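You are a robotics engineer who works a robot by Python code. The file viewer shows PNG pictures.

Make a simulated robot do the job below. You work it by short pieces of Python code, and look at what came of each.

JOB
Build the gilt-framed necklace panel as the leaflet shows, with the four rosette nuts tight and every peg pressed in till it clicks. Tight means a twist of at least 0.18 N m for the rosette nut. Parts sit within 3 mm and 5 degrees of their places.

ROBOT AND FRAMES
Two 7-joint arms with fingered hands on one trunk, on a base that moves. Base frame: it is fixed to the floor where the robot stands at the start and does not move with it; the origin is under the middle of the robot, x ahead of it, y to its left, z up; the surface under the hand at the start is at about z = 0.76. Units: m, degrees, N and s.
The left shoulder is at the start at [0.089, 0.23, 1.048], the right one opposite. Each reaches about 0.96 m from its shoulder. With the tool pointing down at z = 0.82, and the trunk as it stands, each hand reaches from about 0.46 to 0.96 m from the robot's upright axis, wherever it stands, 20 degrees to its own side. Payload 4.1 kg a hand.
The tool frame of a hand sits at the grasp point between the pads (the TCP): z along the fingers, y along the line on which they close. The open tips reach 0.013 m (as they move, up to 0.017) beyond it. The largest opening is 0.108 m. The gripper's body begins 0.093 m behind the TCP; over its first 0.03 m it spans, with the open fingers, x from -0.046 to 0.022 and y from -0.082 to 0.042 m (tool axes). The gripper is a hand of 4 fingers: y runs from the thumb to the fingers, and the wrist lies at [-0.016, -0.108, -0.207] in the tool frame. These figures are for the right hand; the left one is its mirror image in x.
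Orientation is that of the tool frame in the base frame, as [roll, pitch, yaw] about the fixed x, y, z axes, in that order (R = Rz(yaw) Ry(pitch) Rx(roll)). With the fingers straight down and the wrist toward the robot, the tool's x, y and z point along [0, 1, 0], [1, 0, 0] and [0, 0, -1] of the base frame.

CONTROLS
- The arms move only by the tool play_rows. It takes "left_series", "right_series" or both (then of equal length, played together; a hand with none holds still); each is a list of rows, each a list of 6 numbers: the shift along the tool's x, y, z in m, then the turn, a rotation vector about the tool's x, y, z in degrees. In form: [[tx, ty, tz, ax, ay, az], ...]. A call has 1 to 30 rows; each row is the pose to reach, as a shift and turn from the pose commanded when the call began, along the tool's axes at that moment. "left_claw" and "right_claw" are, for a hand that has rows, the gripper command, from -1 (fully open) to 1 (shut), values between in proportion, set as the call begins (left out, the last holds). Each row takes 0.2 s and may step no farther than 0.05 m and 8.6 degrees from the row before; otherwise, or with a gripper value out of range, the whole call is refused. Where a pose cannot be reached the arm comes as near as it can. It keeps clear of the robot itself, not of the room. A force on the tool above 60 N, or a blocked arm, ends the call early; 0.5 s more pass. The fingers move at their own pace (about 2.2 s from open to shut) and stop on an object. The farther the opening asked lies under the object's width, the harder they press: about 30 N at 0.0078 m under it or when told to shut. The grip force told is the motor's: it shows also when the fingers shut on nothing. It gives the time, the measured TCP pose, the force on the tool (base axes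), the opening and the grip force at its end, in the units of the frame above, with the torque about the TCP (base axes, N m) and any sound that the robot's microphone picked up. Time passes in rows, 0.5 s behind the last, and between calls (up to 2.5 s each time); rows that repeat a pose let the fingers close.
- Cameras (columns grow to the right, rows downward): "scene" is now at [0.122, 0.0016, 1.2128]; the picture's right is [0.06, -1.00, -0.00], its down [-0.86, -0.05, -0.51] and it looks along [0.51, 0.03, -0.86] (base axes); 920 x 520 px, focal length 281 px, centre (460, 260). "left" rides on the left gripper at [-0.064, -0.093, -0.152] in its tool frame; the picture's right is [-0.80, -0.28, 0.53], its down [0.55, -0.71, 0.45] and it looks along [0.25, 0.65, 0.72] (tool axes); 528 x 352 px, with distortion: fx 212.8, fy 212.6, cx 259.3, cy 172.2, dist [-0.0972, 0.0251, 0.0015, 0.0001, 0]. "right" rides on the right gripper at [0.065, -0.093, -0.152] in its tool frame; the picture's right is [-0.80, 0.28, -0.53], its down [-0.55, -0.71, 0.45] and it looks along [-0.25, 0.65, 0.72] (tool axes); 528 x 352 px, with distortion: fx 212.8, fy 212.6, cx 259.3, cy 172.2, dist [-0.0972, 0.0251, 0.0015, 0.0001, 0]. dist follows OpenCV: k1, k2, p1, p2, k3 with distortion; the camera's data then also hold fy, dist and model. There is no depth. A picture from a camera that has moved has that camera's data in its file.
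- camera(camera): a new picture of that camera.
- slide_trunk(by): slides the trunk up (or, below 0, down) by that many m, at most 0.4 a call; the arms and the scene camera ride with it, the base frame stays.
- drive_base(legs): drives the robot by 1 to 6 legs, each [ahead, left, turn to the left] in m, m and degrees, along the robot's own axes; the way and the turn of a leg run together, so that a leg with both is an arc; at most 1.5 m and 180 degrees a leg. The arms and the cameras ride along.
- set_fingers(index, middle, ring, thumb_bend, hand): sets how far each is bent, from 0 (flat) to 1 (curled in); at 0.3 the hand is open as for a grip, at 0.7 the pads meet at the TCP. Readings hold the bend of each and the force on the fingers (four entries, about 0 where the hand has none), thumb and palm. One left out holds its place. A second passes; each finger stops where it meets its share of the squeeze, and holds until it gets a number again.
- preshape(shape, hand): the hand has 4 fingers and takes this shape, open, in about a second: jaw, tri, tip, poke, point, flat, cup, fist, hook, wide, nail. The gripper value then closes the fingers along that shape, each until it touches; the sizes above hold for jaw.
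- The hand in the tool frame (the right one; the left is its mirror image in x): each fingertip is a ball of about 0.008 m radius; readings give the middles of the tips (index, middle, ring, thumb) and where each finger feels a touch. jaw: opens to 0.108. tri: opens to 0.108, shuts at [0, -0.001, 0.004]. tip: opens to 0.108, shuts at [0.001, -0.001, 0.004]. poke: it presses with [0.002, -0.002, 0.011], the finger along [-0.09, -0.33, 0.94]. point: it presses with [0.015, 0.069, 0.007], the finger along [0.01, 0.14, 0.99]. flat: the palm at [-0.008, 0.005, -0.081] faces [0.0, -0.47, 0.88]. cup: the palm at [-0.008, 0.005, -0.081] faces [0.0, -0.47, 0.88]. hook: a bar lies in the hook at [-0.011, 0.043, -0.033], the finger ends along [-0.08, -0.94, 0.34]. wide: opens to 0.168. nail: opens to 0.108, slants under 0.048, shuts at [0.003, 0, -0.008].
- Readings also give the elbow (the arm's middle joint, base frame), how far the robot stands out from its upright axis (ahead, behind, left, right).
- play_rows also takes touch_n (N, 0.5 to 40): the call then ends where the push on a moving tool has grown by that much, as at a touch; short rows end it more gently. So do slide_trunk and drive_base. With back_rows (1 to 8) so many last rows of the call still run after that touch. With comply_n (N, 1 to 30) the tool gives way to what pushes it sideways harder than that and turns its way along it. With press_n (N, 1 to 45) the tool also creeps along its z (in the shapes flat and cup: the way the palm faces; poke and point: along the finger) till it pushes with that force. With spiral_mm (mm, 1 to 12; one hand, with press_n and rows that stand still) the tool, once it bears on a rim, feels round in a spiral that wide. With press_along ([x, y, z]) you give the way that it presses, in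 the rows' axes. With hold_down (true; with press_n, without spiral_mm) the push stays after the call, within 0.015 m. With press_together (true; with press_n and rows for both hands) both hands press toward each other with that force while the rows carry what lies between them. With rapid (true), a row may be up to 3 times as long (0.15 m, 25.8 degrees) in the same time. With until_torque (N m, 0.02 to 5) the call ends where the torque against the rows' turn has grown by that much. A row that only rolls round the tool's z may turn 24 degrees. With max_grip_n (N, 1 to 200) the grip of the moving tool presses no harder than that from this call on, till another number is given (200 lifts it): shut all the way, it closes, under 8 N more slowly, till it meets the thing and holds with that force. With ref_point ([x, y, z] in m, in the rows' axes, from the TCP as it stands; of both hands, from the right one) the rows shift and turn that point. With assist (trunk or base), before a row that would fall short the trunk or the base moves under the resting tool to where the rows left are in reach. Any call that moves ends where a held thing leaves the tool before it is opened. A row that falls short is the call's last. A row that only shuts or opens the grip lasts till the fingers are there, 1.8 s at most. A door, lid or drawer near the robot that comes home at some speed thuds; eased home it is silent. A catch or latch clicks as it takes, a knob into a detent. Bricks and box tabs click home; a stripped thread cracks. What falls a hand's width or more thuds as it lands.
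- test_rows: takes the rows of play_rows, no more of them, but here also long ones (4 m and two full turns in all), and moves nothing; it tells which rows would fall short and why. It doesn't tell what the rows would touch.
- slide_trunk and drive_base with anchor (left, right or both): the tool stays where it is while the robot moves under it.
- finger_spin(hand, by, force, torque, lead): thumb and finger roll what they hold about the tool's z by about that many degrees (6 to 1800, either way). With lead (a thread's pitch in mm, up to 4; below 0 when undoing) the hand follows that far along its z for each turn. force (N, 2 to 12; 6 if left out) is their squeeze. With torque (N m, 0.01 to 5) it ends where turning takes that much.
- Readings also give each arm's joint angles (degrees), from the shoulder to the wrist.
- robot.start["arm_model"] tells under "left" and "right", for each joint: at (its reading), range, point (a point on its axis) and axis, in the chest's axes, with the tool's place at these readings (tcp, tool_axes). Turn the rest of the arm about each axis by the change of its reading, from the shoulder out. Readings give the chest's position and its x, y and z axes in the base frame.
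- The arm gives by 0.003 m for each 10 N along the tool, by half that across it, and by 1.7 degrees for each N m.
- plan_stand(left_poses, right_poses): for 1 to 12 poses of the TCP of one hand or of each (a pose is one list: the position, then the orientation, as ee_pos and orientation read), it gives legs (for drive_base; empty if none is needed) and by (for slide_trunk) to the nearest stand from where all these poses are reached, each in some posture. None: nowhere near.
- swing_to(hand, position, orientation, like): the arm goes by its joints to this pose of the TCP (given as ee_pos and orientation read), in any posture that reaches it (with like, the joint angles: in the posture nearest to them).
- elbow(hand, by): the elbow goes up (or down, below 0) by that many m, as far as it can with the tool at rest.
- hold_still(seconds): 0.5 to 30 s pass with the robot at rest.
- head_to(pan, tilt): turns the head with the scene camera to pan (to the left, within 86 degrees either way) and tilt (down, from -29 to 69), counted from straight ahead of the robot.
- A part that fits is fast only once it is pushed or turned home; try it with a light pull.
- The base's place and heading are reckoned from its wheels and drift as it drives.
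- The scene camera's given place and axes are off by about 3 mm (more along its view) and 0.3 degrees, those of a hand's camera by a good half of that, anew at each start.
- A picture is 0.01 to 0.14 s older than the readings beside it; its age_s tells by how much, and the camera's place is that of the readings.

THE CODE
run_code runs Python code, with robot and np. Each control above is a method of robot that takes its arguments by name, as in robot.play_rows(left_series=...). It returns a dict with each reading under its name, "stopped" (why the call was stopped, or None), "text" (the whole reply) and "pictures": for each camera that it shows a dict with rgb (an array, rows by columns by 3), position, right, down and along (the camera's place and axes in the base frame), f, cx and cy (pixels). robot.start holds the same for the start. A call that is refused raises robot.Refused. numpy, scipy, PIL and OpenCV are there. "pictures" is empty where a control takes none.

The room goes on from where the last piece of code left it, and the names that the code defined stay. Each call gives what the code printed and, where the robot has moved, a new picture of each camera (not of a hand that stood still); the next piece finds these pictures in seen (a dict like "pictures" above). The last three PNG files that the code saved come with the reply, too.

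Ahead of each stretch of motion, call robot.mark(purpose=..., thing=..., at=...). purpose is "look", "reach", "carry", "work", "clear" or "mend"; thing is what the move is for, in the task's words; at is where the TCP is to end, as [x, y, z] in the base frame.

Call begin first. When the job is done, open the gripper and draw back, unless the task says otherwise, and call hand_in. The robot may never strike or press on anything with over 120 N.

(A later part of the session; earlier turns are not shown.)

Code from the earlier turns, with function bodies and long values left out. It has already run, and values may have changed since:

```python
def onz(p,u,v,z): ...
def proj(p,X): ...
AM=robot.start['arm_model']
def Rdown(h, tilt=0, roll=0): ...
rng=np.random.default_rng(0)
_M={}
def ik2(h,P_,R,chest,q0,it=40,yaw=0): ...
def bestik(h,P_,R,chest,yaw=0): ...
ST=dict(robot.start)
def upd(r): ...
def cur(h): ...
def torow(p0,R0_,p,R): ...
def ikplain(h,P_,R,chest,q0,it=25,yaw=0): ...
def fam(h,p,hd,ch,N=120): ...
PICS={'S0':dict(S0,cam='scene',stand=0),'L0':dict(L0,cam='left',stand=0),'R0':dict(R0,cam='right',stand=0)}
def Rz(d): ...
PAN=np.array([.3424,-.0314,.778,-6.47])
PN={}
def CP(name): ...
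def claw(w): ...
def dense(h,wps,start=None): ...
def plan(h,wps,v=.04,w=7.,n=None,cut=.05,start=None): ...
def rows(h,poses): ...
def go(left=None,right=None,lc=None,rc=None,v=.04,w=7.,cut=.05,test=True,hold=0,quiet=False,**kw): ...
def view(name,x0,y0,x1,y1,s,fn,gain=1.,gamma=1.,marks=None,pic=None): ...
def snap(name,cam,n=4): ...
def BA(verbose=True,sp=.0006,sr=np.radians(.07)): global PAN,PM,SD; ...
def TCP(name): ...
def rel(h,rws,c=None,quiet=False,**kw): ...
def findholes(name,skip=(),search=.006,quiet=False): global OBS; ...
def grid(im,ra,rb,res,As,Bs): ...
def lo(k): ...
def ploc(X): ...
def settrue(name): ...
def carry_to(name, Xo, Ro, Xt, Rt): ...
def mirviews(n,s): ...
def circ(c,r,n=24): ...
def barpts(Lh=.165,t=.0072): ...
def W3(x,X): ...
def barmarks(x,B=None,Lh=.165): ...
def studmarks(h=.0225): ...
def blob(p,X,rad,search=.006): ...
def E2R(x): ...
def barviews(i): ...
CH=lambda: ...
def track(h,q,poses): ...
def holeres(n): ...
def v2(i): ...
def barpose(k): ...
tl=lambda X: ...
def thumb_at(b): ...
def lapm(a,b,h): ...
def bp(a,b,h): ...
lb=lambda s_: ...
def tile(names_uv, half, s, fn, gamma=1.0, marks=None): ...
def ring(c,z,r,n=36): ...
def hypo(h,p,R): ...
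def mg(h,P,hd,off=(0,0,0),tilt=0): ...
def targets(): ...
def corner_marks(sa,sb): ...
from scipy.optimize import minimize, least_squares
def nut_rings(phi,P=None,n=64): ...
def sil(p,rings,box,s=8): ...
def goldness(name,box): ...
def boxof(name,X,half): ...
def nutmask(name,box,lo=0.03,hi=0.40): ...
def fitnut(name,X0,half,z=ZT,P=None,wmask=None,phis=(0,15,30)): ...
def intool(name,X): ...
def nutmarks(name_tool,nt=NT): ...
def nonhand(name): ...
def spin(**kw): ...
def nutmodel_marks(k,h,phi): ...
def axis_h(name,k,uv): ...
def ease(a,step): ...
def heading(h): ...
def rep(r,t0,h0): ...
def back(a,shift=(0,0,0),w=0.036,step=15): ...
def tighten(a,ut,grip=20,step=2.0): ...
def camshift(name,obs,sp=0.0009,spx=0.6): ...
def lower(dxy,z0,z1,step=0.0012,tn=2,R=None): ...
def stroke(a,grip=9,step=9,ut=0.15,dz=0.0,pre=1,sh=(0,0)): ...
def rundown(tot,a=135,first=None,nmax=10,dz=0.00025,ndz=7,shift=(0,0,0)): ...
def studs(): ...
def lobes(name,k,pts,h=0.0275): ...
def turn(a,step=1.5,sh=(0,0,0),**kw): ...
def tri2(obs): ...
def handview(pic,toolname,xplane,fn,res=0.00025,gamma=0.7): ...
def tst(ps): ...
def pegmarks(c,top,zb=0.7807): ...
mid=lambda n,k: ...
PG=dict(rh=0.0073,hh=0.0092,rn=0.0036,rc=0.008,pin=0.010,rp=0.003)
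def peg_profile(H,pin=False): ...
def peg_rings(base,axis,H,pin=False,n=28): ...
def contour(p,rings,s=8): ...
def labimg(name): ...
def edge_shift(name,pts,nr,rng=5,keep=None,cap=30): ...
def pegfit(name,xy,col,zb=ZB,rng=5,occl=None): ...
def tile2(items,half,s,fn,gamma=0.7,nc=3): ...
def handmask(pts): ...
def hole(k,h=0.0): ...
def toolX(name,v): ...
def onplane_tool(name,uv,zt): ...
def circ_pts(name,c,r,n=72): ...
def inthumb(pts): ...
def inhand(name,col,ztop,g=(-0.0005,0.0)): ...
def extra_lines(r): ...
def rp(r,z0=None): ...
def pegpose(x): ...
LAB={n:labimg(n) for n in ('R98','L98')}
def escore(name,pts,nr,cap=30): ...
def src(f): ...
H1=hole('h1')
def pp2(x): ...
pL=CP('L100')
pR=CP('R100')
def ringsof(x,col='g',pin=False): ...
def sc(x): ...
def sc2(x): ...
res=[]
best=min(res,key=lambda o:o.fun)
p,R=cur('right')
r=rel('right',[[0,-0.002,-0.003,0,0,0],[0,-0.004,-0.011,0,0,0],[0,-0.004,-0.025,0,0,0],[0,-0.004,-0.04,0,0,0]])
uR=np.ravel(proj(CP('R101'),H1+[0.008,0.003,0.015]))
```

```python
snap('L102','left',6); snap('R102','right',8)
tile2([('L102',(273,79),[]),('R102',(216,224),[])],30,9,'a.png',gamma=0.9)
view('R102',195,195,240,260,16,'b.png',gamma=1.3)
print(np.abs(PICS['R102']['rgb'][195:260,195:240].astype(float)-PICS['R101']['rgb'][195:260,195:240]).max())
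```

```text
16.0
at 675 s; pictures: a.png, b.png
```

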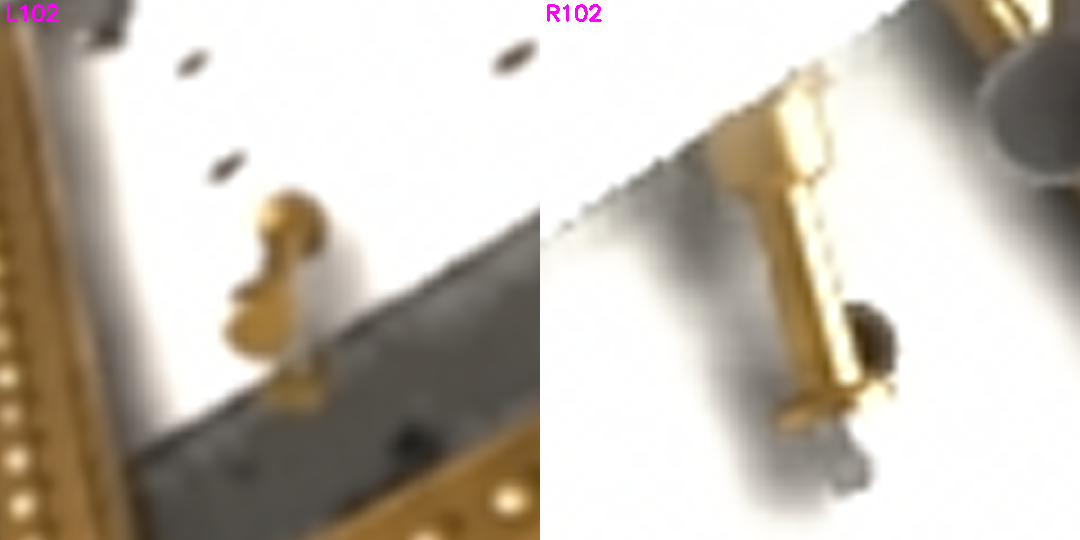

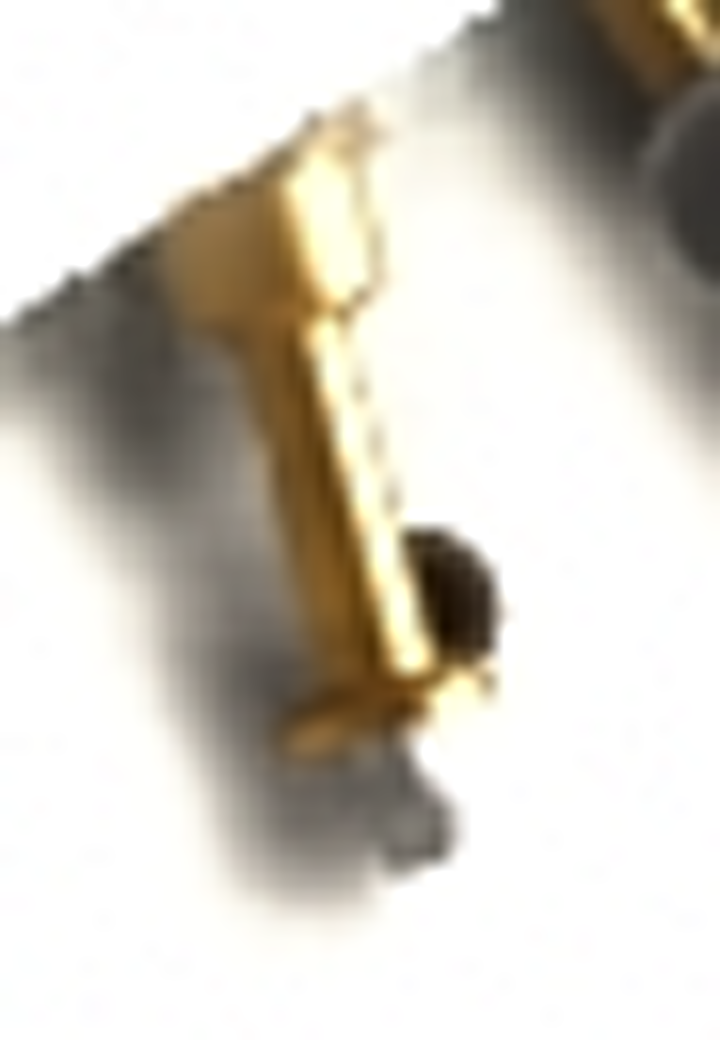

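```python
for n in ['L102','R102','L96','R96']: LAB[n]=labimg(n)
pL=CP('L102'); pR=CP('R102')
f=lambda u,v:(195+u/16-0.5,195+v/16-0.5)
for nm,uv in dict(collar=f(385,720),ball=f(413,830),ballend=f(425,870),headtop=f(265,170),headbot=f(290,322)).items():
    X=onz(pR,uv[0],uv[1],PAN[2]+0.0078); print(nm,np.round(ploc(X)*1000,1),np.round(X,4))
Xh=onz(pR,*f(265,170),PAN[2]+0.0073); Xc=onz(pR,*f(385,720),PAN[2]+0.008)
d=Xh-Xc; print(np.linalg.norm(d),np.degrees(np.arctan2(d[1],d[0])))
def sc3(x):
    xx=np.array([x[0],x[1],8.0,91.,x[2]]); s=0
    for n in ['L102','R102']:
        pts,nr=contour(CP(n),ringsof(xx)); s+=escore(n,pts,nr).mean()
    return -s
x1=np.array([*(Xc-H1)[:2]*1000,np.degrees(np.arctan2(d[1],d[0]))])
o=minimize(sc3,x1,method='Nelder-Mead',options=dict(initial_simplex=x1+np.vstack([np.zeros(3),np.diag([.7,.7,3])]),maxfev=200)); print(o.x,o.fun)
XL=np.array([o.x[0],o.x[1],8,91,o.x[2]])
tile2([('L102',(273,79),[(contour(pL,ringsof(XL,pin=True))[0],(0,255,0))]),('R102',(216,226),[(contour(pR,ringsof(XL,pin=True))[0],(0,255,0))])],28,10,'a.png',gamma=1.2)
def sc4(x,Ln,Rn):
    s=0; pL=CP(Ln); pR=CP(Rn)
    b,ax=pegpose(x)
    pts,nr=contour(pL,ringsof(x))
    cu=np.ravel(proj(pL,b)); hu=np.ravel(proj(pL,b+0.039*ax)); d=(hu-cu)/np.linalg.norm(hu-cu); nn=np.array([d[1],-d[0]])
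    if nn[1]<0: nn=-nn
    k=(((pts-cu)@nn)>0.5)|(((pts-cu)@d)<7)
    s+=escore(Ln,pts[k],nr[k]).mean()
    pts,nr=contour(pR,ringsof(x)); k=(pts[:,0]<248.5)&(pts[:,1]>217.5)
    if k.sum()<5: return 0
    s+=escore(Rn,pts[k],nr[k]).mean()
    return -s
res=[]
for tl_ in (10,18):
  for az_ in (5,35):
    x1=np.array([1.5,1,5,tl_,az_])
    o=minimize(sc4,x1,args=('L98','R98'),method='Nelder-Mead',options=dict(initial_simplex=x1+np.vstack([np.zeros(5),np.diag([.7,.7,1,3,5])]),maxfev=220))
    b,ax=pegpose(o.x); print(np.round(o.x,1),round(o.fun,3),'tip',np.round((b-0.008*ax-H1)*1000,1)); res.append(o)
best=min(res,key=lambda o:o.fun)
tile2([('L98',(262,76),[(contour(CP('L98'),ringsof(best.x,pin=True))[0],(0,255,0))]),('R98',(246,214),[(contour(CP('R98'),ringsof(best.x,pin=True))[0],(0,255,0))])],20,14,'b.png',gamma=0.9)
```

```text
collar [-44.5  54.4   7.8] [0.3979 0.0138 0.7886]
ball [-37.4  51.4   7.8] [0.3941 0.0071 0.7886]
ballend [-34.8  50.4   7.8] [0.3928 0.0046 0.7886]
headtop [-81.2  71.7   7.8] [0.4191 0.0484 0.7886]
headbot [-71.   66.2   7.8] [0.4126 0.0388 0.7886]
0.04073238786830013 57.97926247137262
[-11.9842  -2.4532  59.2955] -1.2585554194705422
[ 3.1  0.4  4.2 16.2 18.1] -1.412 tip [ 1.  -0.3 -3.5]
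[ 2.7  0.8  5.1 18.2 27.3] -1.436 tip [ 0.5 -0.4 -2.5]
[ 2.5  0.8  5.3 18.  20.3] -1.435 tip [ 0.2 -0.1 -2.3]
[ 2.3  0.6  5.6 19.8 30.2] -1.443 tip [-0.1 -0.7 -2. ]
at 675 s; pictures: a.png, b.png
```

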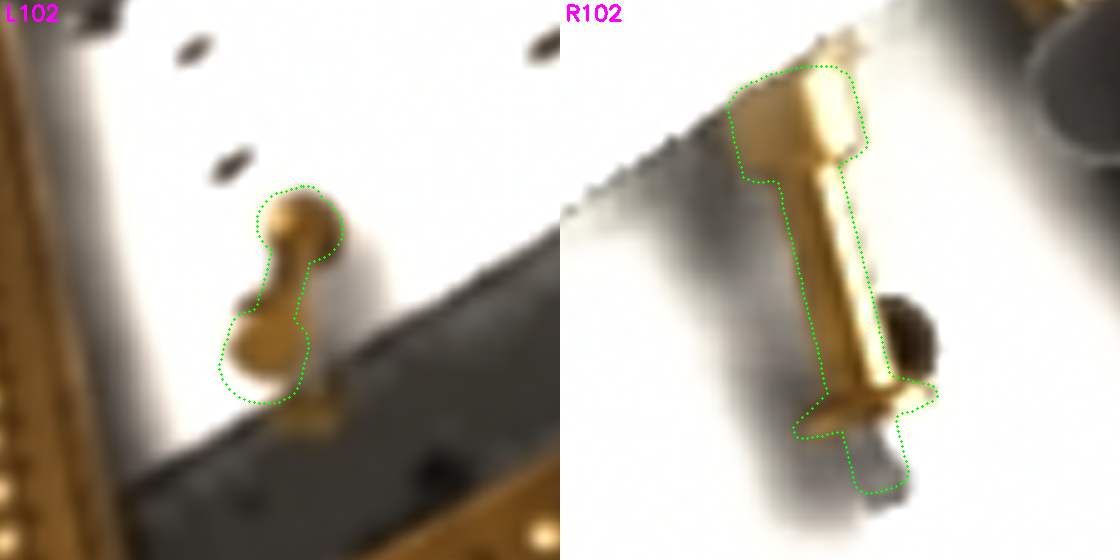

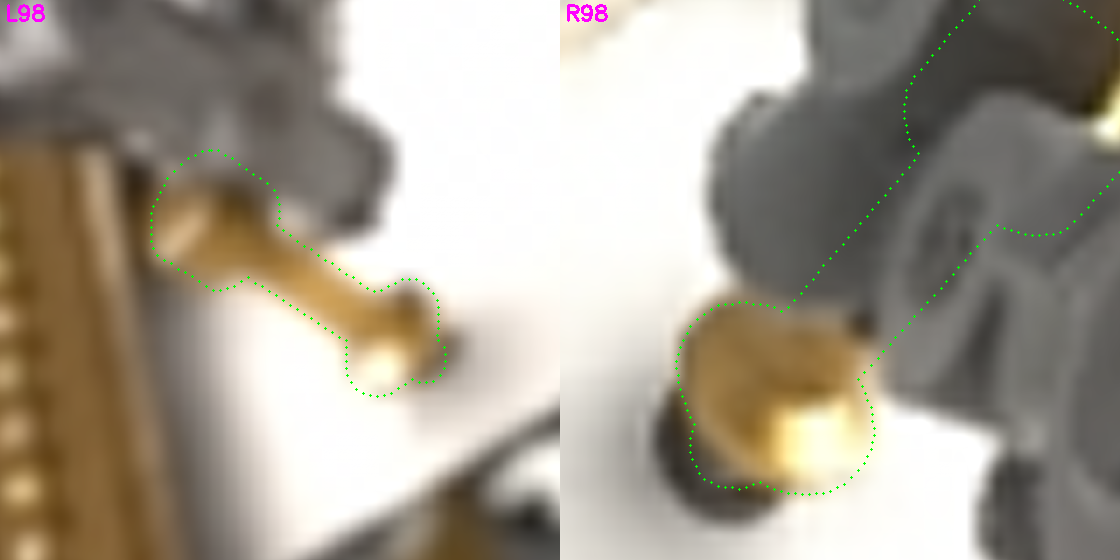

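```python
PG['pin']=0.0098
def sc5(x):
    s=0
    for n in ['L102','R102']:
        pts,nr=contour(CP(n),ringsof(x)); s+=escore(n,pts,nr).mean()
    return -s
res=[]
for z_,t_ in ((8,91),(9,88),(10,85)):
    x1=XL.copy(); x1[2]=z_; x1[3]=t_
    o=minimize(sc5,x1,method='Nelder-Mead',options=dict(initial_simplex=x1+np.vstack([np.zeros(5),np.diag([.7,.7,.7,2,2])]),maxfev=300)); print(np.round(o.x,1),round(o.fun,3)); res.append(o)
o=min(res,key=lambda o:o.fun)
tile2([('L102',(273,79),[(contour(pL,ringsof(o.x,pin=True))[0],(0,255,0))]),('R102',(216,226),[(contour(pR,ringsof(o.x,pin=True))[0],(0,255,0))])],28,10,'a.png',gamma=1.2)
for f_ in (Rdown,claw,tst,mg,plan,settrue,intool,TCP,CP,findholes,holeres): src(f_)
```

```text
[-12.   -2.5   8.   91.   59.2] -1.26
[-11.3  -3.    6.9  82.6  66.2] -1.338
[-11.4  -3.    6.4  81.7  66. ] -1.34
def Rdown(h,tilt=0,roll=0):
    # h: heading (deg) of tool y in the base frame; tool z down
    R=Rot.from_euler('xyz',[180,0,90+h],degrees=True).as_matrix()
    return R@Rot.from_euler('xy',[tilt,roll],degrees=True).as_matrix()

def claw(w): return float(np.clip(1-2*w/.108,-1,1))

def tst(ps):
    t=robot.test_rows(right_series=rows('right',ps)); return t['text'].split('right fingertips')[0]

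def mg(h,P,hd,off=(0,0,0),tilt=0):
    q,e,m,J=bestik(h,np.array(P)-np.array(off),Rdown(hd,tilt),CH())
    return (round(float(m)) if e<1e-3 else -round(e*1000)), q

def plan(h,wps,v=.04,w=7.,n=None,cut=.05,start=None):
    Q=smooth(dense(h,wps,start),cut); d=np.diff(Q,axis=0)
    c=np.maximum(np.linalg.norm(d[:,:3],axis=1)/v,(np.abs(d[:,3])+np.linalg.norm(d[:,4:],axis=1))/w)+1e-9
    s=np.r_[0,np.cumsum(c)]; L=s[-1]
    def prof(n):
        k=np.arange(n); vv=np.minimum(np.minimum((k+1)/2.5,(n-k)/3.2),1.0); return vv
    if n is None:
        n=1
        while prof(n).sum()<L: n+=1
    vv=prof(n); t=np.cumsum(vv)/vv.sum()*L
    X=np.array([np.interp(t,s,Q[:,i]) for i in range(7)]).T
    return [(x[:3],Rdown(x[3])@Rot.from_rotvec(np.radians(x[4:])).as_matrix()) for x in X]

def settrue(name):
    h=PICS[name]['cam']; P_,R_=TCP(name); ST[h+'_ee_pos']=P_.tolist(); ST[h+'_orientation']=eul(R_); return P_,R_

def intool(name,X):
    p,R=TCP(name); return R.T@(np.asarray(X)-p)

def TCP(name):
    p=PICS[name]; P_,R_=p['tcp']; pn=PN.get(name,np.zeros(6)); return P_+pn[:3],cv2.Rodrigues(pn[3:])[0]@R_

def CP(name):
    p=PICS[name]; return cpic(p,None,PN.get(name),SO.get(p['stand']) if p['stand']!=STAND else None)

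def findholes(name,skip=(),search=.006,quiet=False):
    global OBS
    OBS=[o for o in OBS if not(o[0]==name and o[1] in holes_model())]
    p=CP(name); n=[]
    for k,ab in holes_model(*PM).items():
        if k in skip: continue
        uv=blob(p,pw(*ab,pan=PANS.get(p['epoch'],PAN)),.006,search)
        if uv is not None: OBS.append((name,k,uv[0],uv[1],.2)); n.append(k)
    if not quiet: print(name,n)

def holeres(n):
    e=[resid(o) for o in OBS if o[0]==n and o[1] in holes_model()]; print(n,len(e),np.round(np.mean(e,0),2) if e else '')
at 675 s; pictures: a.png
```

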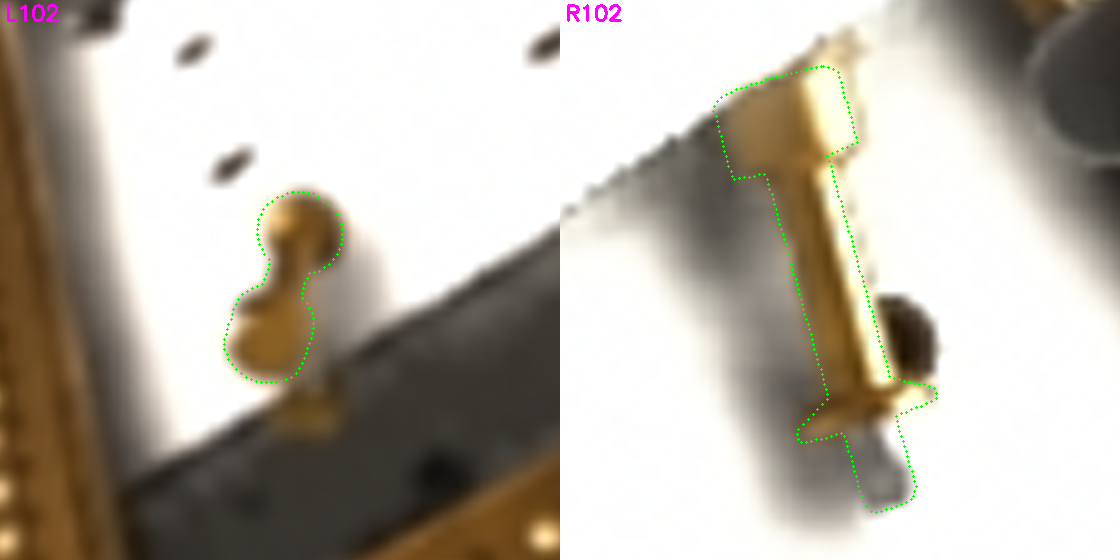

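```python
findholes('R102',skip=('h1','h4')); findholes('L102',skip=('h1',)); BA(False); holeres('R102'); holeres('L102'); print(PAN, PN.get('R102'),PN.get('L102'))
H1=hole('h1'); pL=CP('L102'); pR=CP('R102')
res=[]
for z_,t_,az_ in ((8,91,60),(7.5,84,63),(8,84,65)):
    x1=np.array([-11.5,-2.8,z_,t_,az_])
    o=minimize(sc5,x1,method='Nelder-Mead',options=dict(initial_simplex=x1+np.vstack([np.zeros(5),np.diag([.7,.7,.7,2,2])]),maxfev=300)); print(np.round(o.x,1),round(o.fun,3)); res.append(o)
o=min(res,key=lambda o:o.fun); XL=o.x
tile2([('L102',(273,79),[(contour(pL,ringsof(o.x,pin=True))[0],(0,255,0))]),('R102',(216,226),[(contour(pR,ringsof(o.x,pin=True))[0],(0,255,0))])],28,10,'a.png',gamma=1.2)
b,ax=pegpose(XL); Gp=b+0.019*ax; print(Gp,ploc(Gp), ploc(b+0.0392*ax))
for hd_,ro in ((-27,-40),(-27,-35),(-27,-30)):
    q,e,m,J=bestik('left',Gp+[0,0,0.003],Rdown(hd_,0,ro),CH()); print('pick',hd_,ro,np.round(q),round(e,4),round(m))
for hd_ in (-27,-45,-60,-75,-90):
  for ro in (45,52):
    q,e,m,J=bestik('left',H1+[0,0,0.022],Rdown(hd_,0,ro),CH()); print('ins',hd_,ro,np.round(q),round(e,4),round(m))
print(ST['left_joint angles'])
```

```text
R102 ['n1', 'h2', 'h3', 'm1', 'm2']
L102 ['n1', 'h2', 'n2', 'h3', 'n3', 'h4', 'n4', 'm1', 'm2', 'm3']
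R102 5 [ 0.   -0.01]
L102 10 [-0.01 -0.01]
[ 0.3389 -0.0243  0.7808 -6.3706] [-0.0002  0.      0.0003 -0.      0.0002  0.0006] [ 0.0002 -0.0003  0.0006 -0.0007  0.0003  0.0003]
[-11.5  -2.9   7.3  80.8  66.4] -1.365
[-11.7  -2.9   7.8  81.8  66.3] -1.361
[-11.8  -2.6   8.1  82.1  66.2] -1.356
[0.4058 0.0305 0.7911] [-0.0619  0.0604  0.0103] [-0.081   0.0663  0.0135]
pick -27 -40 [   2.   41.  -15.   89.  -89.   58. -172.] 0.152 0
pick -27 -35 [   4.   47.  -22.   93.  -89.   50. -172.] 0.1333 0
pick -27 -30 [   8.   56.  -34.   97.  -89.   39. -172.] 0.1049 0
ins -27 45 [  88.   16. -136.  119. -152.   94.  -73.] 0.0 11
ins -27 52 [-12.   8. -39. 112. -53. -64.  -0.] 0.0 31
ins -45 45 [ -24.  -18.    7.  124. -164.   49.   88.] 0.012 0
ins -45 52 [ -27.  -21.    6.  122. -163.   39.   78.] 0.0 1
ins -60 45 [ -21.   -1.    4.  122. -151.   54.   88.] 0.0 13
ins -60 52 [ -24.   -5.    4.  120. -148.   45.   76.] 0.0 16
ins -75 45 [ -17.   15.   -1.  118. -135.   53.   84.] 0.0 26
ins -75 52 [ -21.   11.    0.  116. -132.   46.   72.] 0.0 28
ins -90 45 [  -8.   42.  -19.  112. -115.   37.   85.] 0.0 32
ins -90 52 [ -12.   39.  -18.  111. -112.   32.   73.] 0.0 33
[39.1, 78.5, -57.9, 84.8, 125.7, -62.2, -88.2]
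at 675 s; pictures: a.png
```

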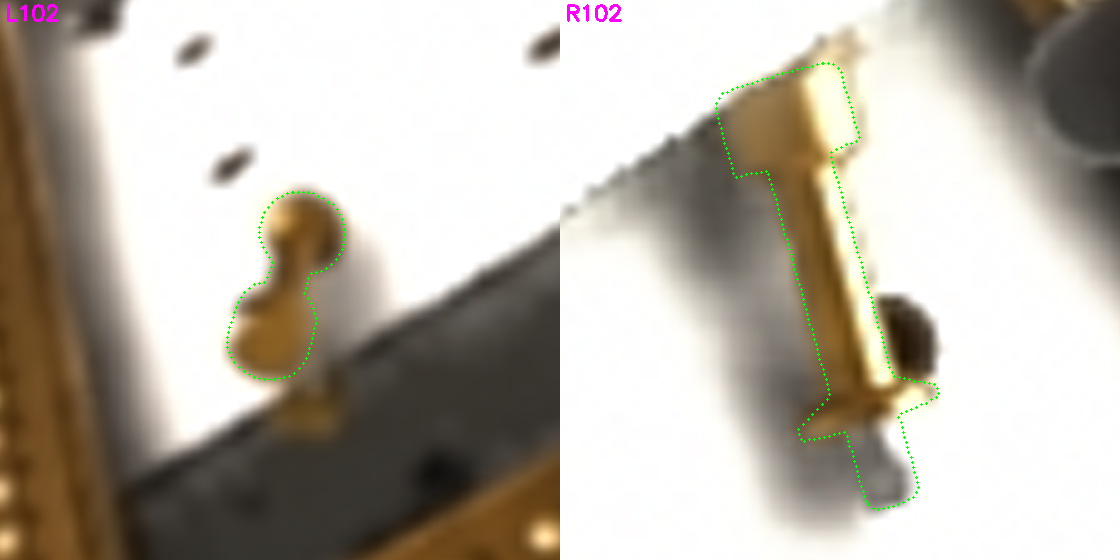

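```python
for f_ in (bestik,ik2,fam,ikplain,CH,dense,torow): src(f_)
print(np.array([j['range'] for j in AM['left']['joints']]) if 'joints' in AM['left'] else AM['left'])
```

```text
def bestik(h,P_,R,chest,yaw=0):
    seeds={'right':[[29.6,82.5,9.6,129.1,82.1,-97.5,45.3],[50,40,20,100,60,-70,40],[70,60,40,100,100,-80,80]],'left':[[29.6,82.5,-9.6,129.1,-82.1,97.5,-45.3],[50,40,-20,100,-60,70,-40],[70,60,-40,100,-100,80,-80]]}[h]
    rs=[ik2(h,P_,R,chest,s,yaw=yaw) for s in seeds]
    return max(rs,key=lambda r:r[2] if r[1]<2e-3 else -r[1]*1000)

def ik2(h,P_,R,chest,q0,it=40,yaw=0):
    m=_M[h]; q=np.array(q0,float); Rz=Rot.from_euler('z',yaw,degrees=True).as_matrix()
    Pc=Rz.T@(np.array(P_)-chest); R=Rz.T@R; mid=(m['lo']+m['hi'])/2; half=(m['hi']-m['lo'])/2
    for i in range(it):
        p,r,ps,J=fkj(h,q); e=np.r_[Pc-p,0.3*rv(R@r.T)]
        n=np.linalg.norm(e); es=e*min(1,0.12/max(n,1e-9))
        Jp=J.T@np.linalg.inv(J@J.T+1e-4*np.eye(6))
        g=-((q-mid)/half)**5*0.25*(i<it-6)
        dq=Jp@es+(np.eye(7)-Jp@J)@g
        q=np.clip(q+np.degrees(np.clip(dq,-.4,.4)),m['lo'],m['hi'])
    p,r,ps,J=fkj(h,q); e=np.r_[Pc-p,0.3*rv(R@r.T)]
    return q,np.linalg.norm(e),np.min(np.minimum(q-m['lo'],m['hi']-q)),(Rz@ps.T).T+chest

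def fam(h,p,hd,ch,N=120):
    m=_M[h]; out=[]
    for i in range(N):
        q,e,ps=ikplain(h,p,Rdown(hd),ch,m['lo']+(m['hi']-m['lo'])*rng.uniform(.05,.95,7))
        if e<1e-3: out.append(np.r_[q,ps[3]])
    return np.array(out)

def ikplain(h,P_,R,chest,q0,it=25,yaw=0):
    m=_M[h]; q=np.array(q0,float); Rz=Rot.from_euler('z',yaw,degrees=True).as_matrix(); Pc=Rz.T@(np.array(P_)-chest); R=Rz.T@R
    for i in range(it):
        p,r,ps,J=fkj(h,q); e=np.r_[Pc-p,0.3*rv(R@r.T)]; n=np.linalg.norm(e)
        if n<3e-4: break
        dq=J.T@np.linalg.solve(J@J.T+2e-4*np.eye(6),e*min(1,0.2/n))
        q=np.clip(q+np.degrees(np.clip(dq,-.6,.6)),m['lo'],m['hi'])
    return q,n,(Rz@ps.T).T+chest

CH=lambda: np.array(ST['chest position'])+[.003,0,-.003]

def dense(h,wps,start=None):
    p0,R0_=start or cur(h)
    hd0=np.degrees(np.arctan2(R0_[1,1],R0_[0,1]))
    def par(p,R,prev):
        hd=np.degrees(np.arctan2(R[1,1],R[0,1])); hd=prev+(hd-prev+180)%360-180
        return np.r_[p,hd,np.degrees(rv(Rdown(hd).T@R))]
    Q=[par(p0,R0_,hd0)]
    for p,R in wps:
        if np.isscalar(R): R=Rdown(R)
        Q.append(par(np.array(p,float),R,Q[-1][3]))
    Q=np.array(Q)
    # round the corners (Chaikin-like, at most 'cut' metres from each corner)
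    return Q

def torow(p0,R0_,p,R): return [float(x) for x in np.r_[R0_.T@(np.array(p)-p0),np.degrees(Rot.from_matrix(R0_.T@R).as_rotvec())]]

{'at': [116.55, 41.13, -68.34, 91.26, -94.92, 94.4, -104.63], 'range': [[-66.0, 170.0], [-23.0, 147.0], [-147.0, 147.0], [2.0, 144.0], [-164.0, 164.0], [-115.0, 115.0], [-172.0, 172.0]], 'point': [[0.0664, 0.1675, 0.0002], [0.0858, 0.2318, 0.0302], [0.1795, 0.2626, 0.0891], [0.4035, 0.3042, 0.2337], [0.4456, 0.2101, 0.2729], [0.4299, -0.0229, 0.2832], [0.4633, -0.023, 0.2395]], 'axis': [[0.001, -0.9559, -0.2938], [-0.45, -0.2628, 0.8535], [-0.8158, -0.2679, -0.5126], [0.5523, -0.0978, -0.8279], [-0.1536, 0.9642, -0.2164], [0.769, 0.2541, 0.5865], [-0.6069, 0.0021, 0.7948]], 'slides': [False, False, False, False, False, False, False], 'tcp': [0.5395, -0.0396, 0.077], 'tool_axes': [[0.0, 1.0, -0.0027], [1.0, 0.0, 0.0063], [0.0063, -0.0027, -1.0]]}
at 675 s; pictures: none, as the robot has not moved
```

```python
def famR(h,p,R,N=40):
    m=_M[h]; out=[]
    for i in range(N):
        q,e,ps=ikplain(h,p,R,CH(),m['lo']+(m['hi']-m['lo'])*rng.uniform(.05,.95,7))
        if e<1e-3: out.append((np.min(np.minimum(q-m['lo'],m['hi']-q)),q,ps))
    return sorted(out,key=lambda t:-t[0])
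for h_ in ('left','right'):
  for ro in (-45,-35,-25):
    o_=famR(h_,Gp,Rdown(-24,0,ro),30); print(h_,ro,len(o_))
    for m_,q,ps in o_[:4]: print('   ',round(m_),np.round(q),'elbow',np.round(ps[3],2),'wrist',np.round(ps[5],2))
for ro in (-45,-35,-25):
    t=robot.test_rows(left_series=rows('left',[(Gp+[0,0.02,0.06],Rdown(-24,0,ro)),(Gp,Rdown(-24,0,ro))]))['text']; print(ro,t[:600])
```

```text
left -45 17
    42 [ 31.  69. -84. 102.   3.  14. 101.] elbow [0.16 0.39 1.13] wrist [0.37 0.22 0.93]
    42 [ 32.  69. -85. 102.   6.  14.  99.] elbow [0.17 0.39 1.14] wrist [0.37 0.22 0.93]
    40 [ 35.  70. -89. 104.  17.  13.  89.] elbow [0.17 0.39 1.15] wrist [0.37 0.22 0.93]
    33 [ -3.  34.  -9. 111.  77. -64.   4.] elbow [0.03 0.26 0.94] wrist [0.37 0.22 0.93]
left -35 19
    42 [ 30.  70. -81. 102. -26.   7. 125.] elbow [0.16 0.39 1.14] wrist [0.36 0.2  0.95]
    35 [ 33.  71. -86. 109.   5.   1.  95.] elbow [0.17 0.39 1.15] wrist [0.36 0.2  0.95]
    34 [ 33.  71. -86. 110.  11.  -0.  89.] elbow [0.17 0.39 1.15] wrist [0.36 0.2  0.95]
    33 [ 33.  71. -86. 111.  16.  -1.  84.] elbow [0.17 0.39 1.15] wrist [0.36 0.2  0.95]
left -25 20
    38 [  57.   70. -101.  103. -118.    2. -134.] elbow [0.24 0.37 1.22] wrist [0.35 0.17 0.97]
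    32 [  57.   70. -103.  103. -112.    1. -140.] elbow [0.24 0.37 1.22] wrist [0.35 0.17 0.97]
    25 [ 24.  69. -71. 119.  27. -21.  64.] elbow [0.14 0.39 1.12] wrist [0.35 0.17 0.97]
    24 [ 22.  68. -68. 120.  31. -22.  59.] elbow [0.13 0.39 1.12] wrist [0.35 0.17 0.97]
right -45 0
right -35 0
right -25 0
-45 every row is in reach
left fingertips at the last pose, as now bent (base frame): [[0.431, 0.01, 0.794], [0.436, 0.021, 0.781], [0.443, 0.035, 0.771], [0.378, 0.043, 0.787]]
-35 every row is in reach
left fingertips at the last pose, as now bent (base frame): [[0.431, 0.009, 0.792], [0.437, 0.023, 0.782], [0.445, 0.038, 0.775], [0.378, 0.043, 0.787]]
-25 every row is in reach
left fingertips at the last pose, as now bent (base frame): [[0.431, 0.009, 0.791], [0.437, 0.024, 0.783], [0.446, 0.04, 0.779], [0.378, 0.044, 0.787]]
at 675 s; pictures: scene
```

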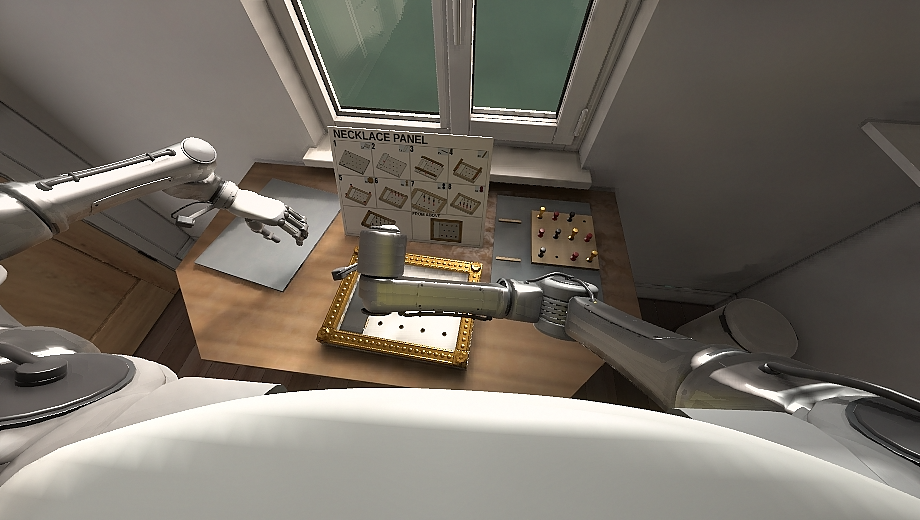

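```python
def simpath(h,wps,q0=None,start=None,show=3):
    q=np.array(ST[h+'_joint angles'] if q0 is None else q0); ps_=plan(h,wps,0.04,7.,start=start); worst=99
    for i,(p,R) in enumerate(ps_):
        q,e,m,J=ik2(h,p,R,CH(),q,it=12); worst=min(worst,m if e<1e-3 else -e*1000)
        if i%show==0 or i==len(ps_)-1: print('  ',i,np.round(q),round(e,4),round(m),'elb',np.round(J[3],2),'wr',np.round(J[5],2))
    return q,ps_[-1]
Rp_=Rdown(-24,0,-35)
q1,e1=simpath('left',[(Gp+[0.01,0.08,0.08],Rdown(-35,0,-30)),(Gp+[0,0,0.035],Rp_)])
for hd_ in (-50,-70,-90):
    print(hd_); q2,e2=simpath('left',[(H1+[0,0,0.06],Rdown(hd_,0,46.5))],q1,e1)
print(robot.test_rows(right_series=rows('right',plan('right',[((0.43,-0.09,0.86),60)])))['text'][:300])
```

```text
0 [ 35.  78. -53.  87. 123. -63. -83.] 0.0 41 elb [0.17 0.41 1.21] wr [0.47 0.4  1.06]
   3 [ 28.  76. -43.  96. 115. -60. -61.] 0.0 48 elb [0.15 0.41 1.18] wr [0.46 0.36 1.06]
   6 [ 22.  75. -37. 104. 109. -56. -39.] 0.0 40 elb [0.13 0.41 1.17] wr [0.45 0.33 1.05]
   9 [ 17.  73. -34. 111. 103. -50. -18.] 0.0 33 elb [0.11 0.41 1.15] wr [0.42 0.29 1.05]
   12 [ 12.  70. -35. 119.  88. -40.   7.] 0.0 25 elb [0.1  0.4  1.12] wr [0.39 0.25 1.02]
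   15 [  7.  62. -38. 122.  67. -35.  27.] 0.0 22 elb [0.08 0.38 1.07] wr [0.36 0.2  0.99]
-50
   0 [  8.  62. -39. 123.  64. -37.  28.] 0.0 21 elb [0.08 0.38 1.07] wr [0.36 0.19 0.99]
   3 [  9.  60. -42. 128.  46. -46.  33.] 0.0 16 elb [0.09 0.37 1.06] wr [0.35 0.15 1.02]
   6 [ 12.  58. -47. 131.  28. -55.  35.] 0.0 13 elb [0.1  0.36 1.05] wr [0.33 0.11 1.04]
   9 [ 14.  56. -55. 134.  11. -63.  33.] 0.0 10 elb [0.11 0.35 1.03] wr [0.31 0.07 1.04]
   12 [ 14.  52. -62. 133.  -6. -69.  29.] 0.0 11 elb [0.12 0.33 1.02] wr [0.28 0.04 1.03]
   15 [ 11.  49. -65. 130. -23. -71.  21.] 0.0 14 elb [0.1  0.32 0.99] wr [0.24 0.01 1.01]
   17 [  8.  47. -65. 129. -29. -69.  18.] 0.0 15 elb [0.09 0.31 0.98] wr [0.23 0.01 0.99]
-70
   0 [  8.  62. -39. 123.  65. -36.  27.] 0.0 21 elb [0.08 0.38 1.07] wr [0.36 0.19 0.99]
   3 [ 11.  61. -42. 126.  53. -43.  28.] 0.0 18 elb [0.1  0.38 1.07] wr [0.36 0.16 1.02]
   6 [ 13.  61. -46. 129.  41. -50.  27.] 0.0 15 elb [0.11 0.37 1.06] wr [0.35 0.13 1.03]
   9 [ 15.  60. -52. 132.  27. -54.  24.] 0.0 12 elb [0.12 0.37 1.06] wr [0.33 0.1  1.04]
   12 [ 15.  59. -57. 134.  13. -55.  20.] 0.0 10 elb [0.12 0.36 1.05] wr [0.31 0.08 1.04]
   15 [ 14.  59. -62. 133.  -2. -54.  16.] 0.0 11 elb [0.11 0.36 1.05] wr [0.28 0.07 1.03]
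   18 [ 10.  58. -64. 131. -19. -48.  13.] 0.0 13 elb [0.09 0.36 1.04] wr [0.25 0.07 1.  ]
   20 [  9.  58. -65. 129. -24. -45.  13.] 0.0 15 elb [0.08 0.36 1.04] wr [0.24 0.07 0.99]
-90
   0 [  8.  62. -39. 122.  66. -36.  27.] 0.0 22 elb [0.09 0.38 1.07] wr [0.36 0.19 0.99]
   3 [ 12.  62. -43. 125.  59. -42.  24.] 0.0 19 elb [0.11 0.38 1.07] wr [0.37 0.17 1.01]
   6 [ 16.  62. -47. 128.  50. -47.  20.] 0.0 16 elb [0.12 0.38 1.08] wr [0.37 0.14 1.03]
   9 [ 17.  62. -51. 130.  40. -49.  14.] 0.0 14 elb [0.13 0.37 1.08] wr [0.35 0.12 1.04]
   12 [ 17.  62. -55. 132.  30. -48.   8.] 0.0 12 elb [0.13 0.37 1.08] wr [0.33 0.11 1.04]
   15 [ 16.  64. -60. 133.  18. -44.   2.] 0.0 11 elb [0.12 0.38 1.08] wr [0.31 0.1  1.03]
   18 [ 14.  65. -63. 131.   4. -35.  -3.] 0.0 13 elb [0.1  0.38 1.08] wr [0.29 0.11 1.02]
   21 [ 10.  66. -63. 128.  -9. -24.  -4.] 0.0 16 elb [0.08 0.39 1.08] wr [0.27 0.12 1.  ]
   22 [ 10.  66. -63. 127. -11. -22.  -3.] 0.0 17 elb [0.08 0.39 1.08] wr [0.27 0.12 0.99]
every row is in reach
right fingertips at the last pose, as now bent (base frame): [[0.42, -0.08, 0.855], [0.434, -0.103, 0.862], [0.452, -0.107, 0.93], [0.429, -0.082, 0.861]]
at 675 s; pictures: scene
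```

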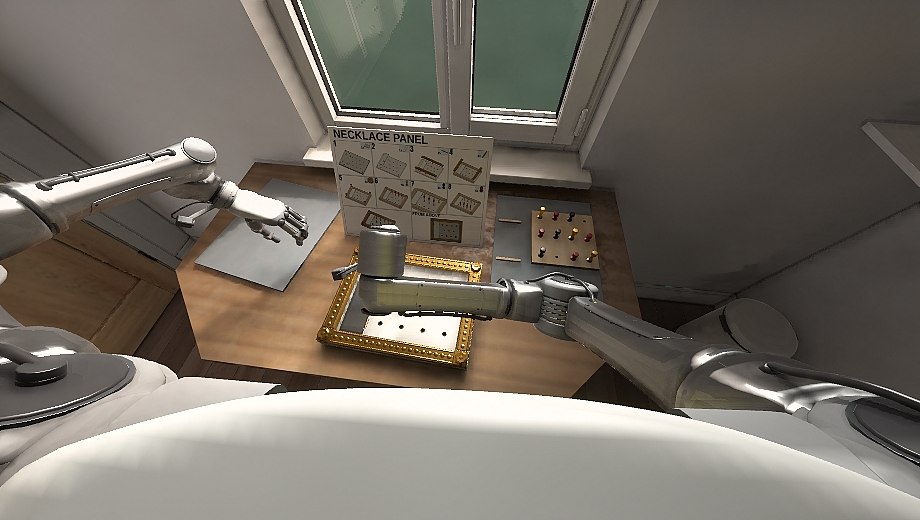

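```python
b,ax=pegpose(XL); Gp=b+0.019*ax
Rp_=Rdown(-24,0,-35)
Tp=Gp-Rp_@np.array([-0.001,0,0.004])   # ball centres on the neck
robot.mark(purpose='mend',thing='gold peg lying on the panel',at=[float(v) for v in Tp])
upd(robot.preshape(shape='tip',hand='left'))
r=go(left=[(Tp+[0.015,0.10,0.075],Rdown(-38,0,-28)),(Tp+[0,0,0.028],Rp_)],right=[((0.43,-0.10,0.865),60)],lc=claw(0.024),rc=claw(0.034))
print(ST['left_fingertips'])
snap('L103','left'); snap('R103','right'); snap('S103','scene',2)
```

```text
t=680.1 stopped=None
 left: p=[0.4085, 0.0336, 0.8221] o=[180.0, 35.0, 65.9] F=[0.4, -0.9, 0.5] T=[0.04, 0.01, 0.01] w=0.0253 g=0.0 q=[28.1, 73.7, -71.3, 120.2, 56.0, -12.4, 45.5]
 right: p=[0.4303, -0.0997, 0.8641] o=[180.0, 0.0, 150.0] F=[0.1, -0.5, 0.0] T=[0.01, -0.02, -0.01] w=0.0342 g=0.1 q=[45.9, 25.8, -72.1, 116.1, 30.8, -65.7, 35.0]
  >> left joints allow a turn about the tool's z of: [0.0, -140.0]
  >> right joints allow a turn about the tool's z of: [80.0, -220.0]
[[0.0004, 0.0189, 0.0042], [0.009, -0.0044, -0.0507], [0.0263, -0.0077, -0.059], [0.0008, -0.0195, 0.0034]]
at 680 s; pictures: scene, right, left
```

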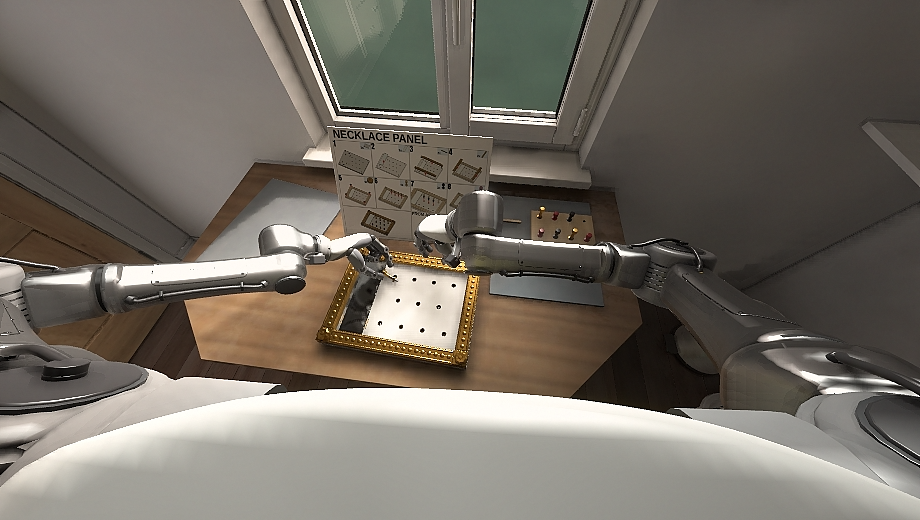

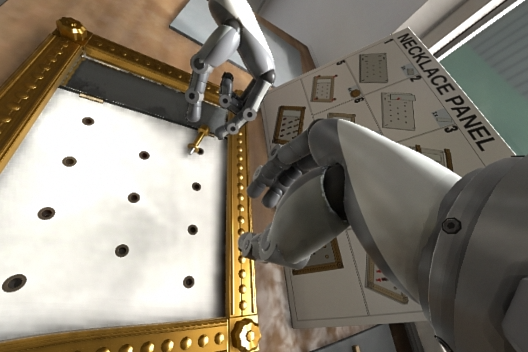

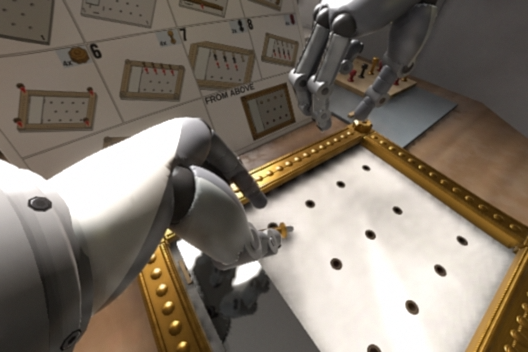

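```python
findholes('R103',skip=('h1',)); findholes('L103',skip=('h1',)); BA(False); holeres('R103'); holeres('L103'); print(PAN, np.round(PN['R103'],4),np.round(PN['L103'],4))
H1=hole('h1')
for n in ('R103','L103'): LAB[n]=labimg(n)
def sc6(x):
    s=0
    for n in ['L102','R102','R103']:
        pts,nr=contour(CP(n),ringsof(x)); s+=escore(n,pts,nr).mean()
    return -s
o=minimize(sc6,XL,method='Nelder-Mead',options=dict(initial_simplex=XL+np.vstack([np.zeros(5),np.diag([.5,.5,.5,2,2])]),maxfev=300)); print(np.round(o.x,1),o.fun); XL=o.x
b,ax=pegpose(XL); Gp=b+0.019*ax
pT,RT=TCP('L103'); tp=[pT+RT@np.array(t) for t in ST['left_fingertips']]
def ballpts(n,X,r=0.008):
    p=CP(n); d=X-p['position']; d/=np.linalg.norm(d); e1=np.cross(d,[0,0,1]); e1/=np.linalg.norm(e1); e2=np.cross(d,e1); t=np.linspace(0,6.28,40)
    return proj(p,X+r*(np.outer(np.cos(t),e1)+np.outer(np.sin(t),e2)))
tile2([(n,tuple(np.ravel(proj(CP(n),Gp+[0,0,0.012]))),[(contour(CP(n),ringsof(XL,pin=True))[0],(0,255,0)),(ballpts(n,tp[0]),(255,0,0)),(ballpts(n,tp[3]),(255,0,0))]) for n in ('L103','R103')],36,8,'a.png',gamma=0.9)
print('grip pt',Gp,'mid tips',(tp[0]+tp[3])/2,'diff',(Gp-(tp[0]+tp[3])/2)*1000)
```

```text
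R103 ['n1', 'h2', 'n2', 'h3', 'n3', 'h4', 'm1', 'm2', 'm3']
L103 ['h2', 'n2', 'h3', 'n3', 'h4', 'n4', 'm1', 'm2', 'm3']
R103 9 [-0. -0.]
L103 9 [ 0.01 -0.01]
[ 0.3389 -0.0243  0.7806 -6.3724] [-0.0004  0.0004  0.0003 -0.      0.0003  0.0002] [ 0.     -0.0004  0.0003 -0.0005 -0.0004 -0.0001]
[-11.6  -2.9   7.4  82.   65.4] -2.0033268330941842
grip pt [0.406  0.0304 0.7906] mid tips [0.4069 0.032  0.8182] diff [ -0.8879  -1.5973 -27.5927]
at 680 s; pictures: a.png
```

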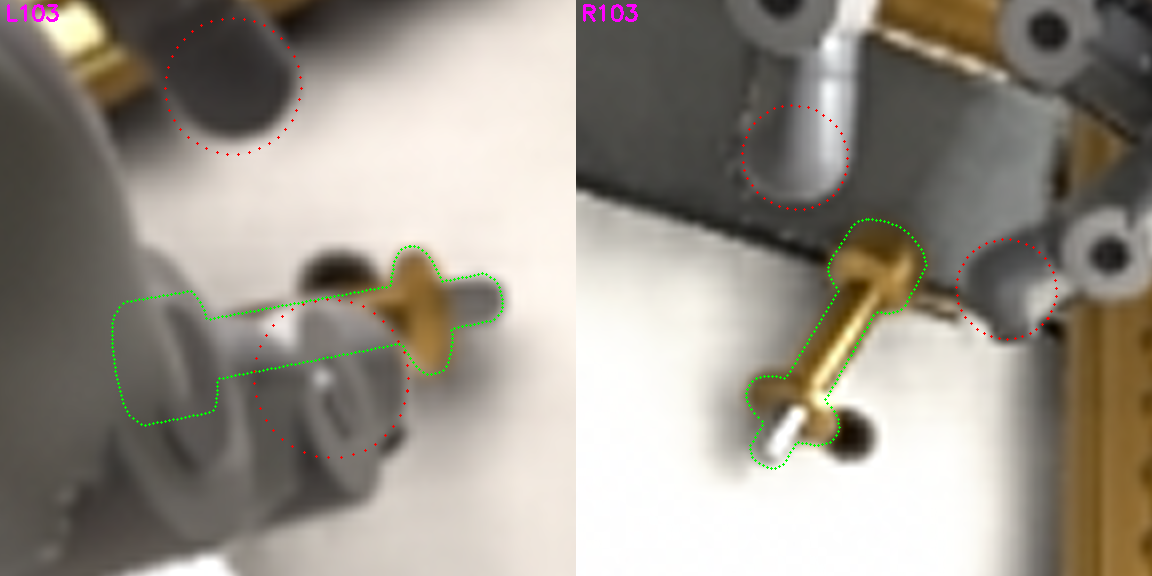

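```python
pT,RT=settrue('L103')
dW=Gp-(tp[0]+tp[3])/2+[0,0,0.0002]
ws=[np.array([dW[0],dW[1],dW[2]*f]) for f in (0.25,0.55,0.8,0.94,1.0)]
r=rel('left',[np.r_[RT.T@w,0,0,0] for w in ws],touch_n=5)
r=rel('left',[[0]*6]*3,c=1.0,max_grip_n=12)
print(ST['left_touch'] if 'left_touch' in ST else None)
snap('L104','left'); snap('R104','right')
tile2([(n,tuple(np.ravel(proj(CP(n),Gp))),[(contour(CP(n),ringsof(XL,pin=True))[0],(0,255,0))]) for n in ('L104','R104')],36,8,'a.png',gamma=0.9)
```

```text
t=682.3 stopped=None
 left: p=[0.4063, 0.0316, 0.795] o=[179.6, 35.0, 65.7] F=[-0.3, 0.6, 0.9] T=[0.0, 0.01, -0.03] w=0.0253 g=0.1 q=[26.4, 70.7, -71.6, 116.8, 54.8, -11.4, 44.1]
  >> left joints allow a turn about the tool's z of: [0.0, -140.0]
  tips [[0.0004, 0.0189, 0.0042], [0.009, -0.0044, -0.0507], [0.0263, -0.0077, -0.059], [0.0008, -0.0195, 0.0034]] [0.0, 0.1, 0.0, 0.0, 0.0, 0.1]
t=684.6 stopped=None
 left: p=[0.4064, 0.0315, 0.7952] o=[179.6, 35.0, 65.7] F=[-0.1, -1.2, -0.1] T=[0.03, 0.03, 0.02] w=0.0052 g=5.7 q=[26.4, 70.7, -71.6, 116.9, 54.9, -11.4, 44.1]
  >> left joints allow a turn about the tool's z of: [0.0, -140.0]
  tips [[-0.0009, 0.007, 0.0043], [0.0094, -0.0047, -0.0611], [0.0266, -0.0064, -0.0687], [-0.0002, -0.0118, 0.0023]] [4.7, 0.1, 0.1, 0.1, 3.8, 0.0]
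[[0.0002, 0.0019, 0.0052], None, None, [0.0, -0.0055, 0.0046]]
at 685 s; pictures: scene, left, a.png
```

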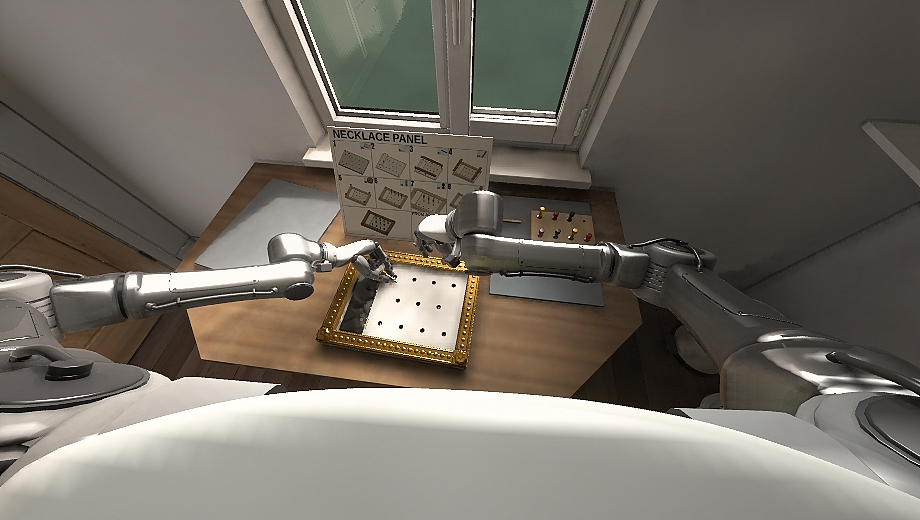

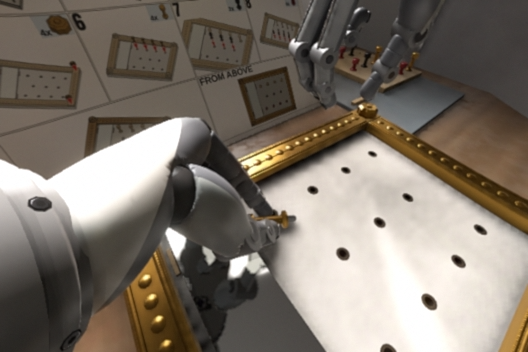

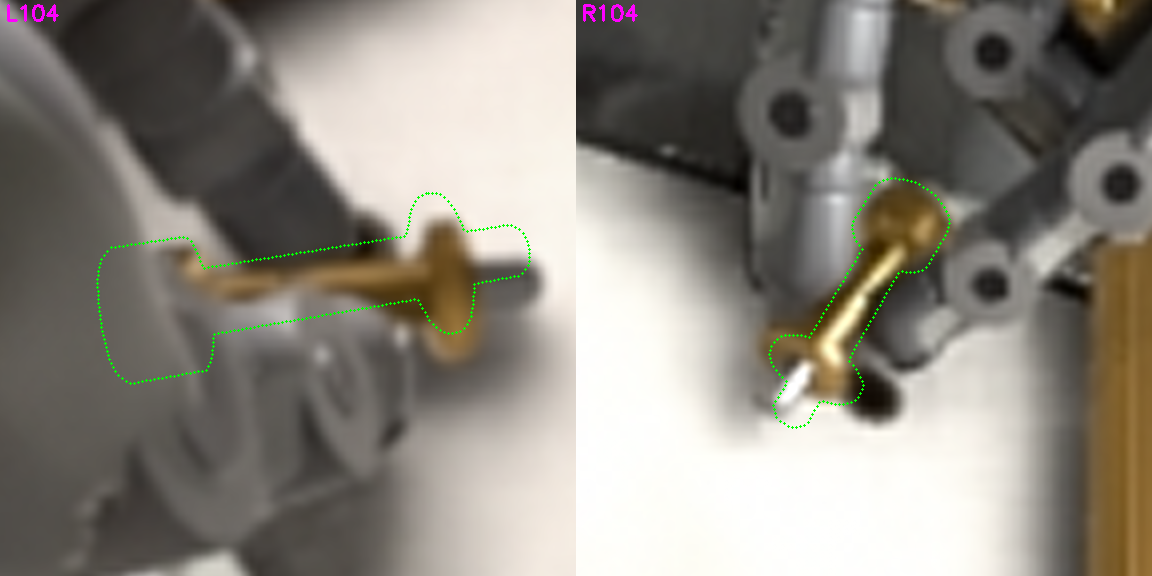

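```python
Ri=Rdown(-80,0,47); pc_=np.array([0,-0.0018,0.005])
Ti=H1+[0,0,0.043]-Ri@pc_
robot.mark(purpose='carry',thing='gold peg',at=[float(v) for v in Ti])
p,R=cur('left')
r=go(left=[(p+[0,0,0.022],R),(Ti+[0,0.003,0.006],Rdown(-50,0,0)),(Ti,Ri)],v=0.012,w=7,cut=0.01)
print(ST['left_touch'],ST['left_finger forces'],ST['left_fingertips'])
snap('L105','left',6); snap('R105','right',6); snap('S105','scene',3)
```

```text
t=689.7 stopped=None
 left: p=[0.4054, 0.0145, 0.8262] o=[-179.8, -46.9, 9.8] F=[0.1, 0.0, -0.3] T=[-0.03, -0.02, -0.04] w=0.0042 g=5.1 q=[14.6, 64.7, -71.4, 124.3, -30.7, -31.8, 20.5]
  >> left joints allow a turn about the tool's z of: [130.0, -110.0]
[[-0.0002, 0.0006, 0.0052], None, None, [0.0013, -0.0065, 0.0051]] [4.2, 0.0, 0.0, 0.1, 3.8, 0.0] [[-0.0009, 0.007, 0.0043], [0.0089, -0.0028, -0.0625], [0.0271, -0.0056, -0.0703], [-0.0002, -0.0118, 0.0023]]
at 690 s; pictures: scene, left
```

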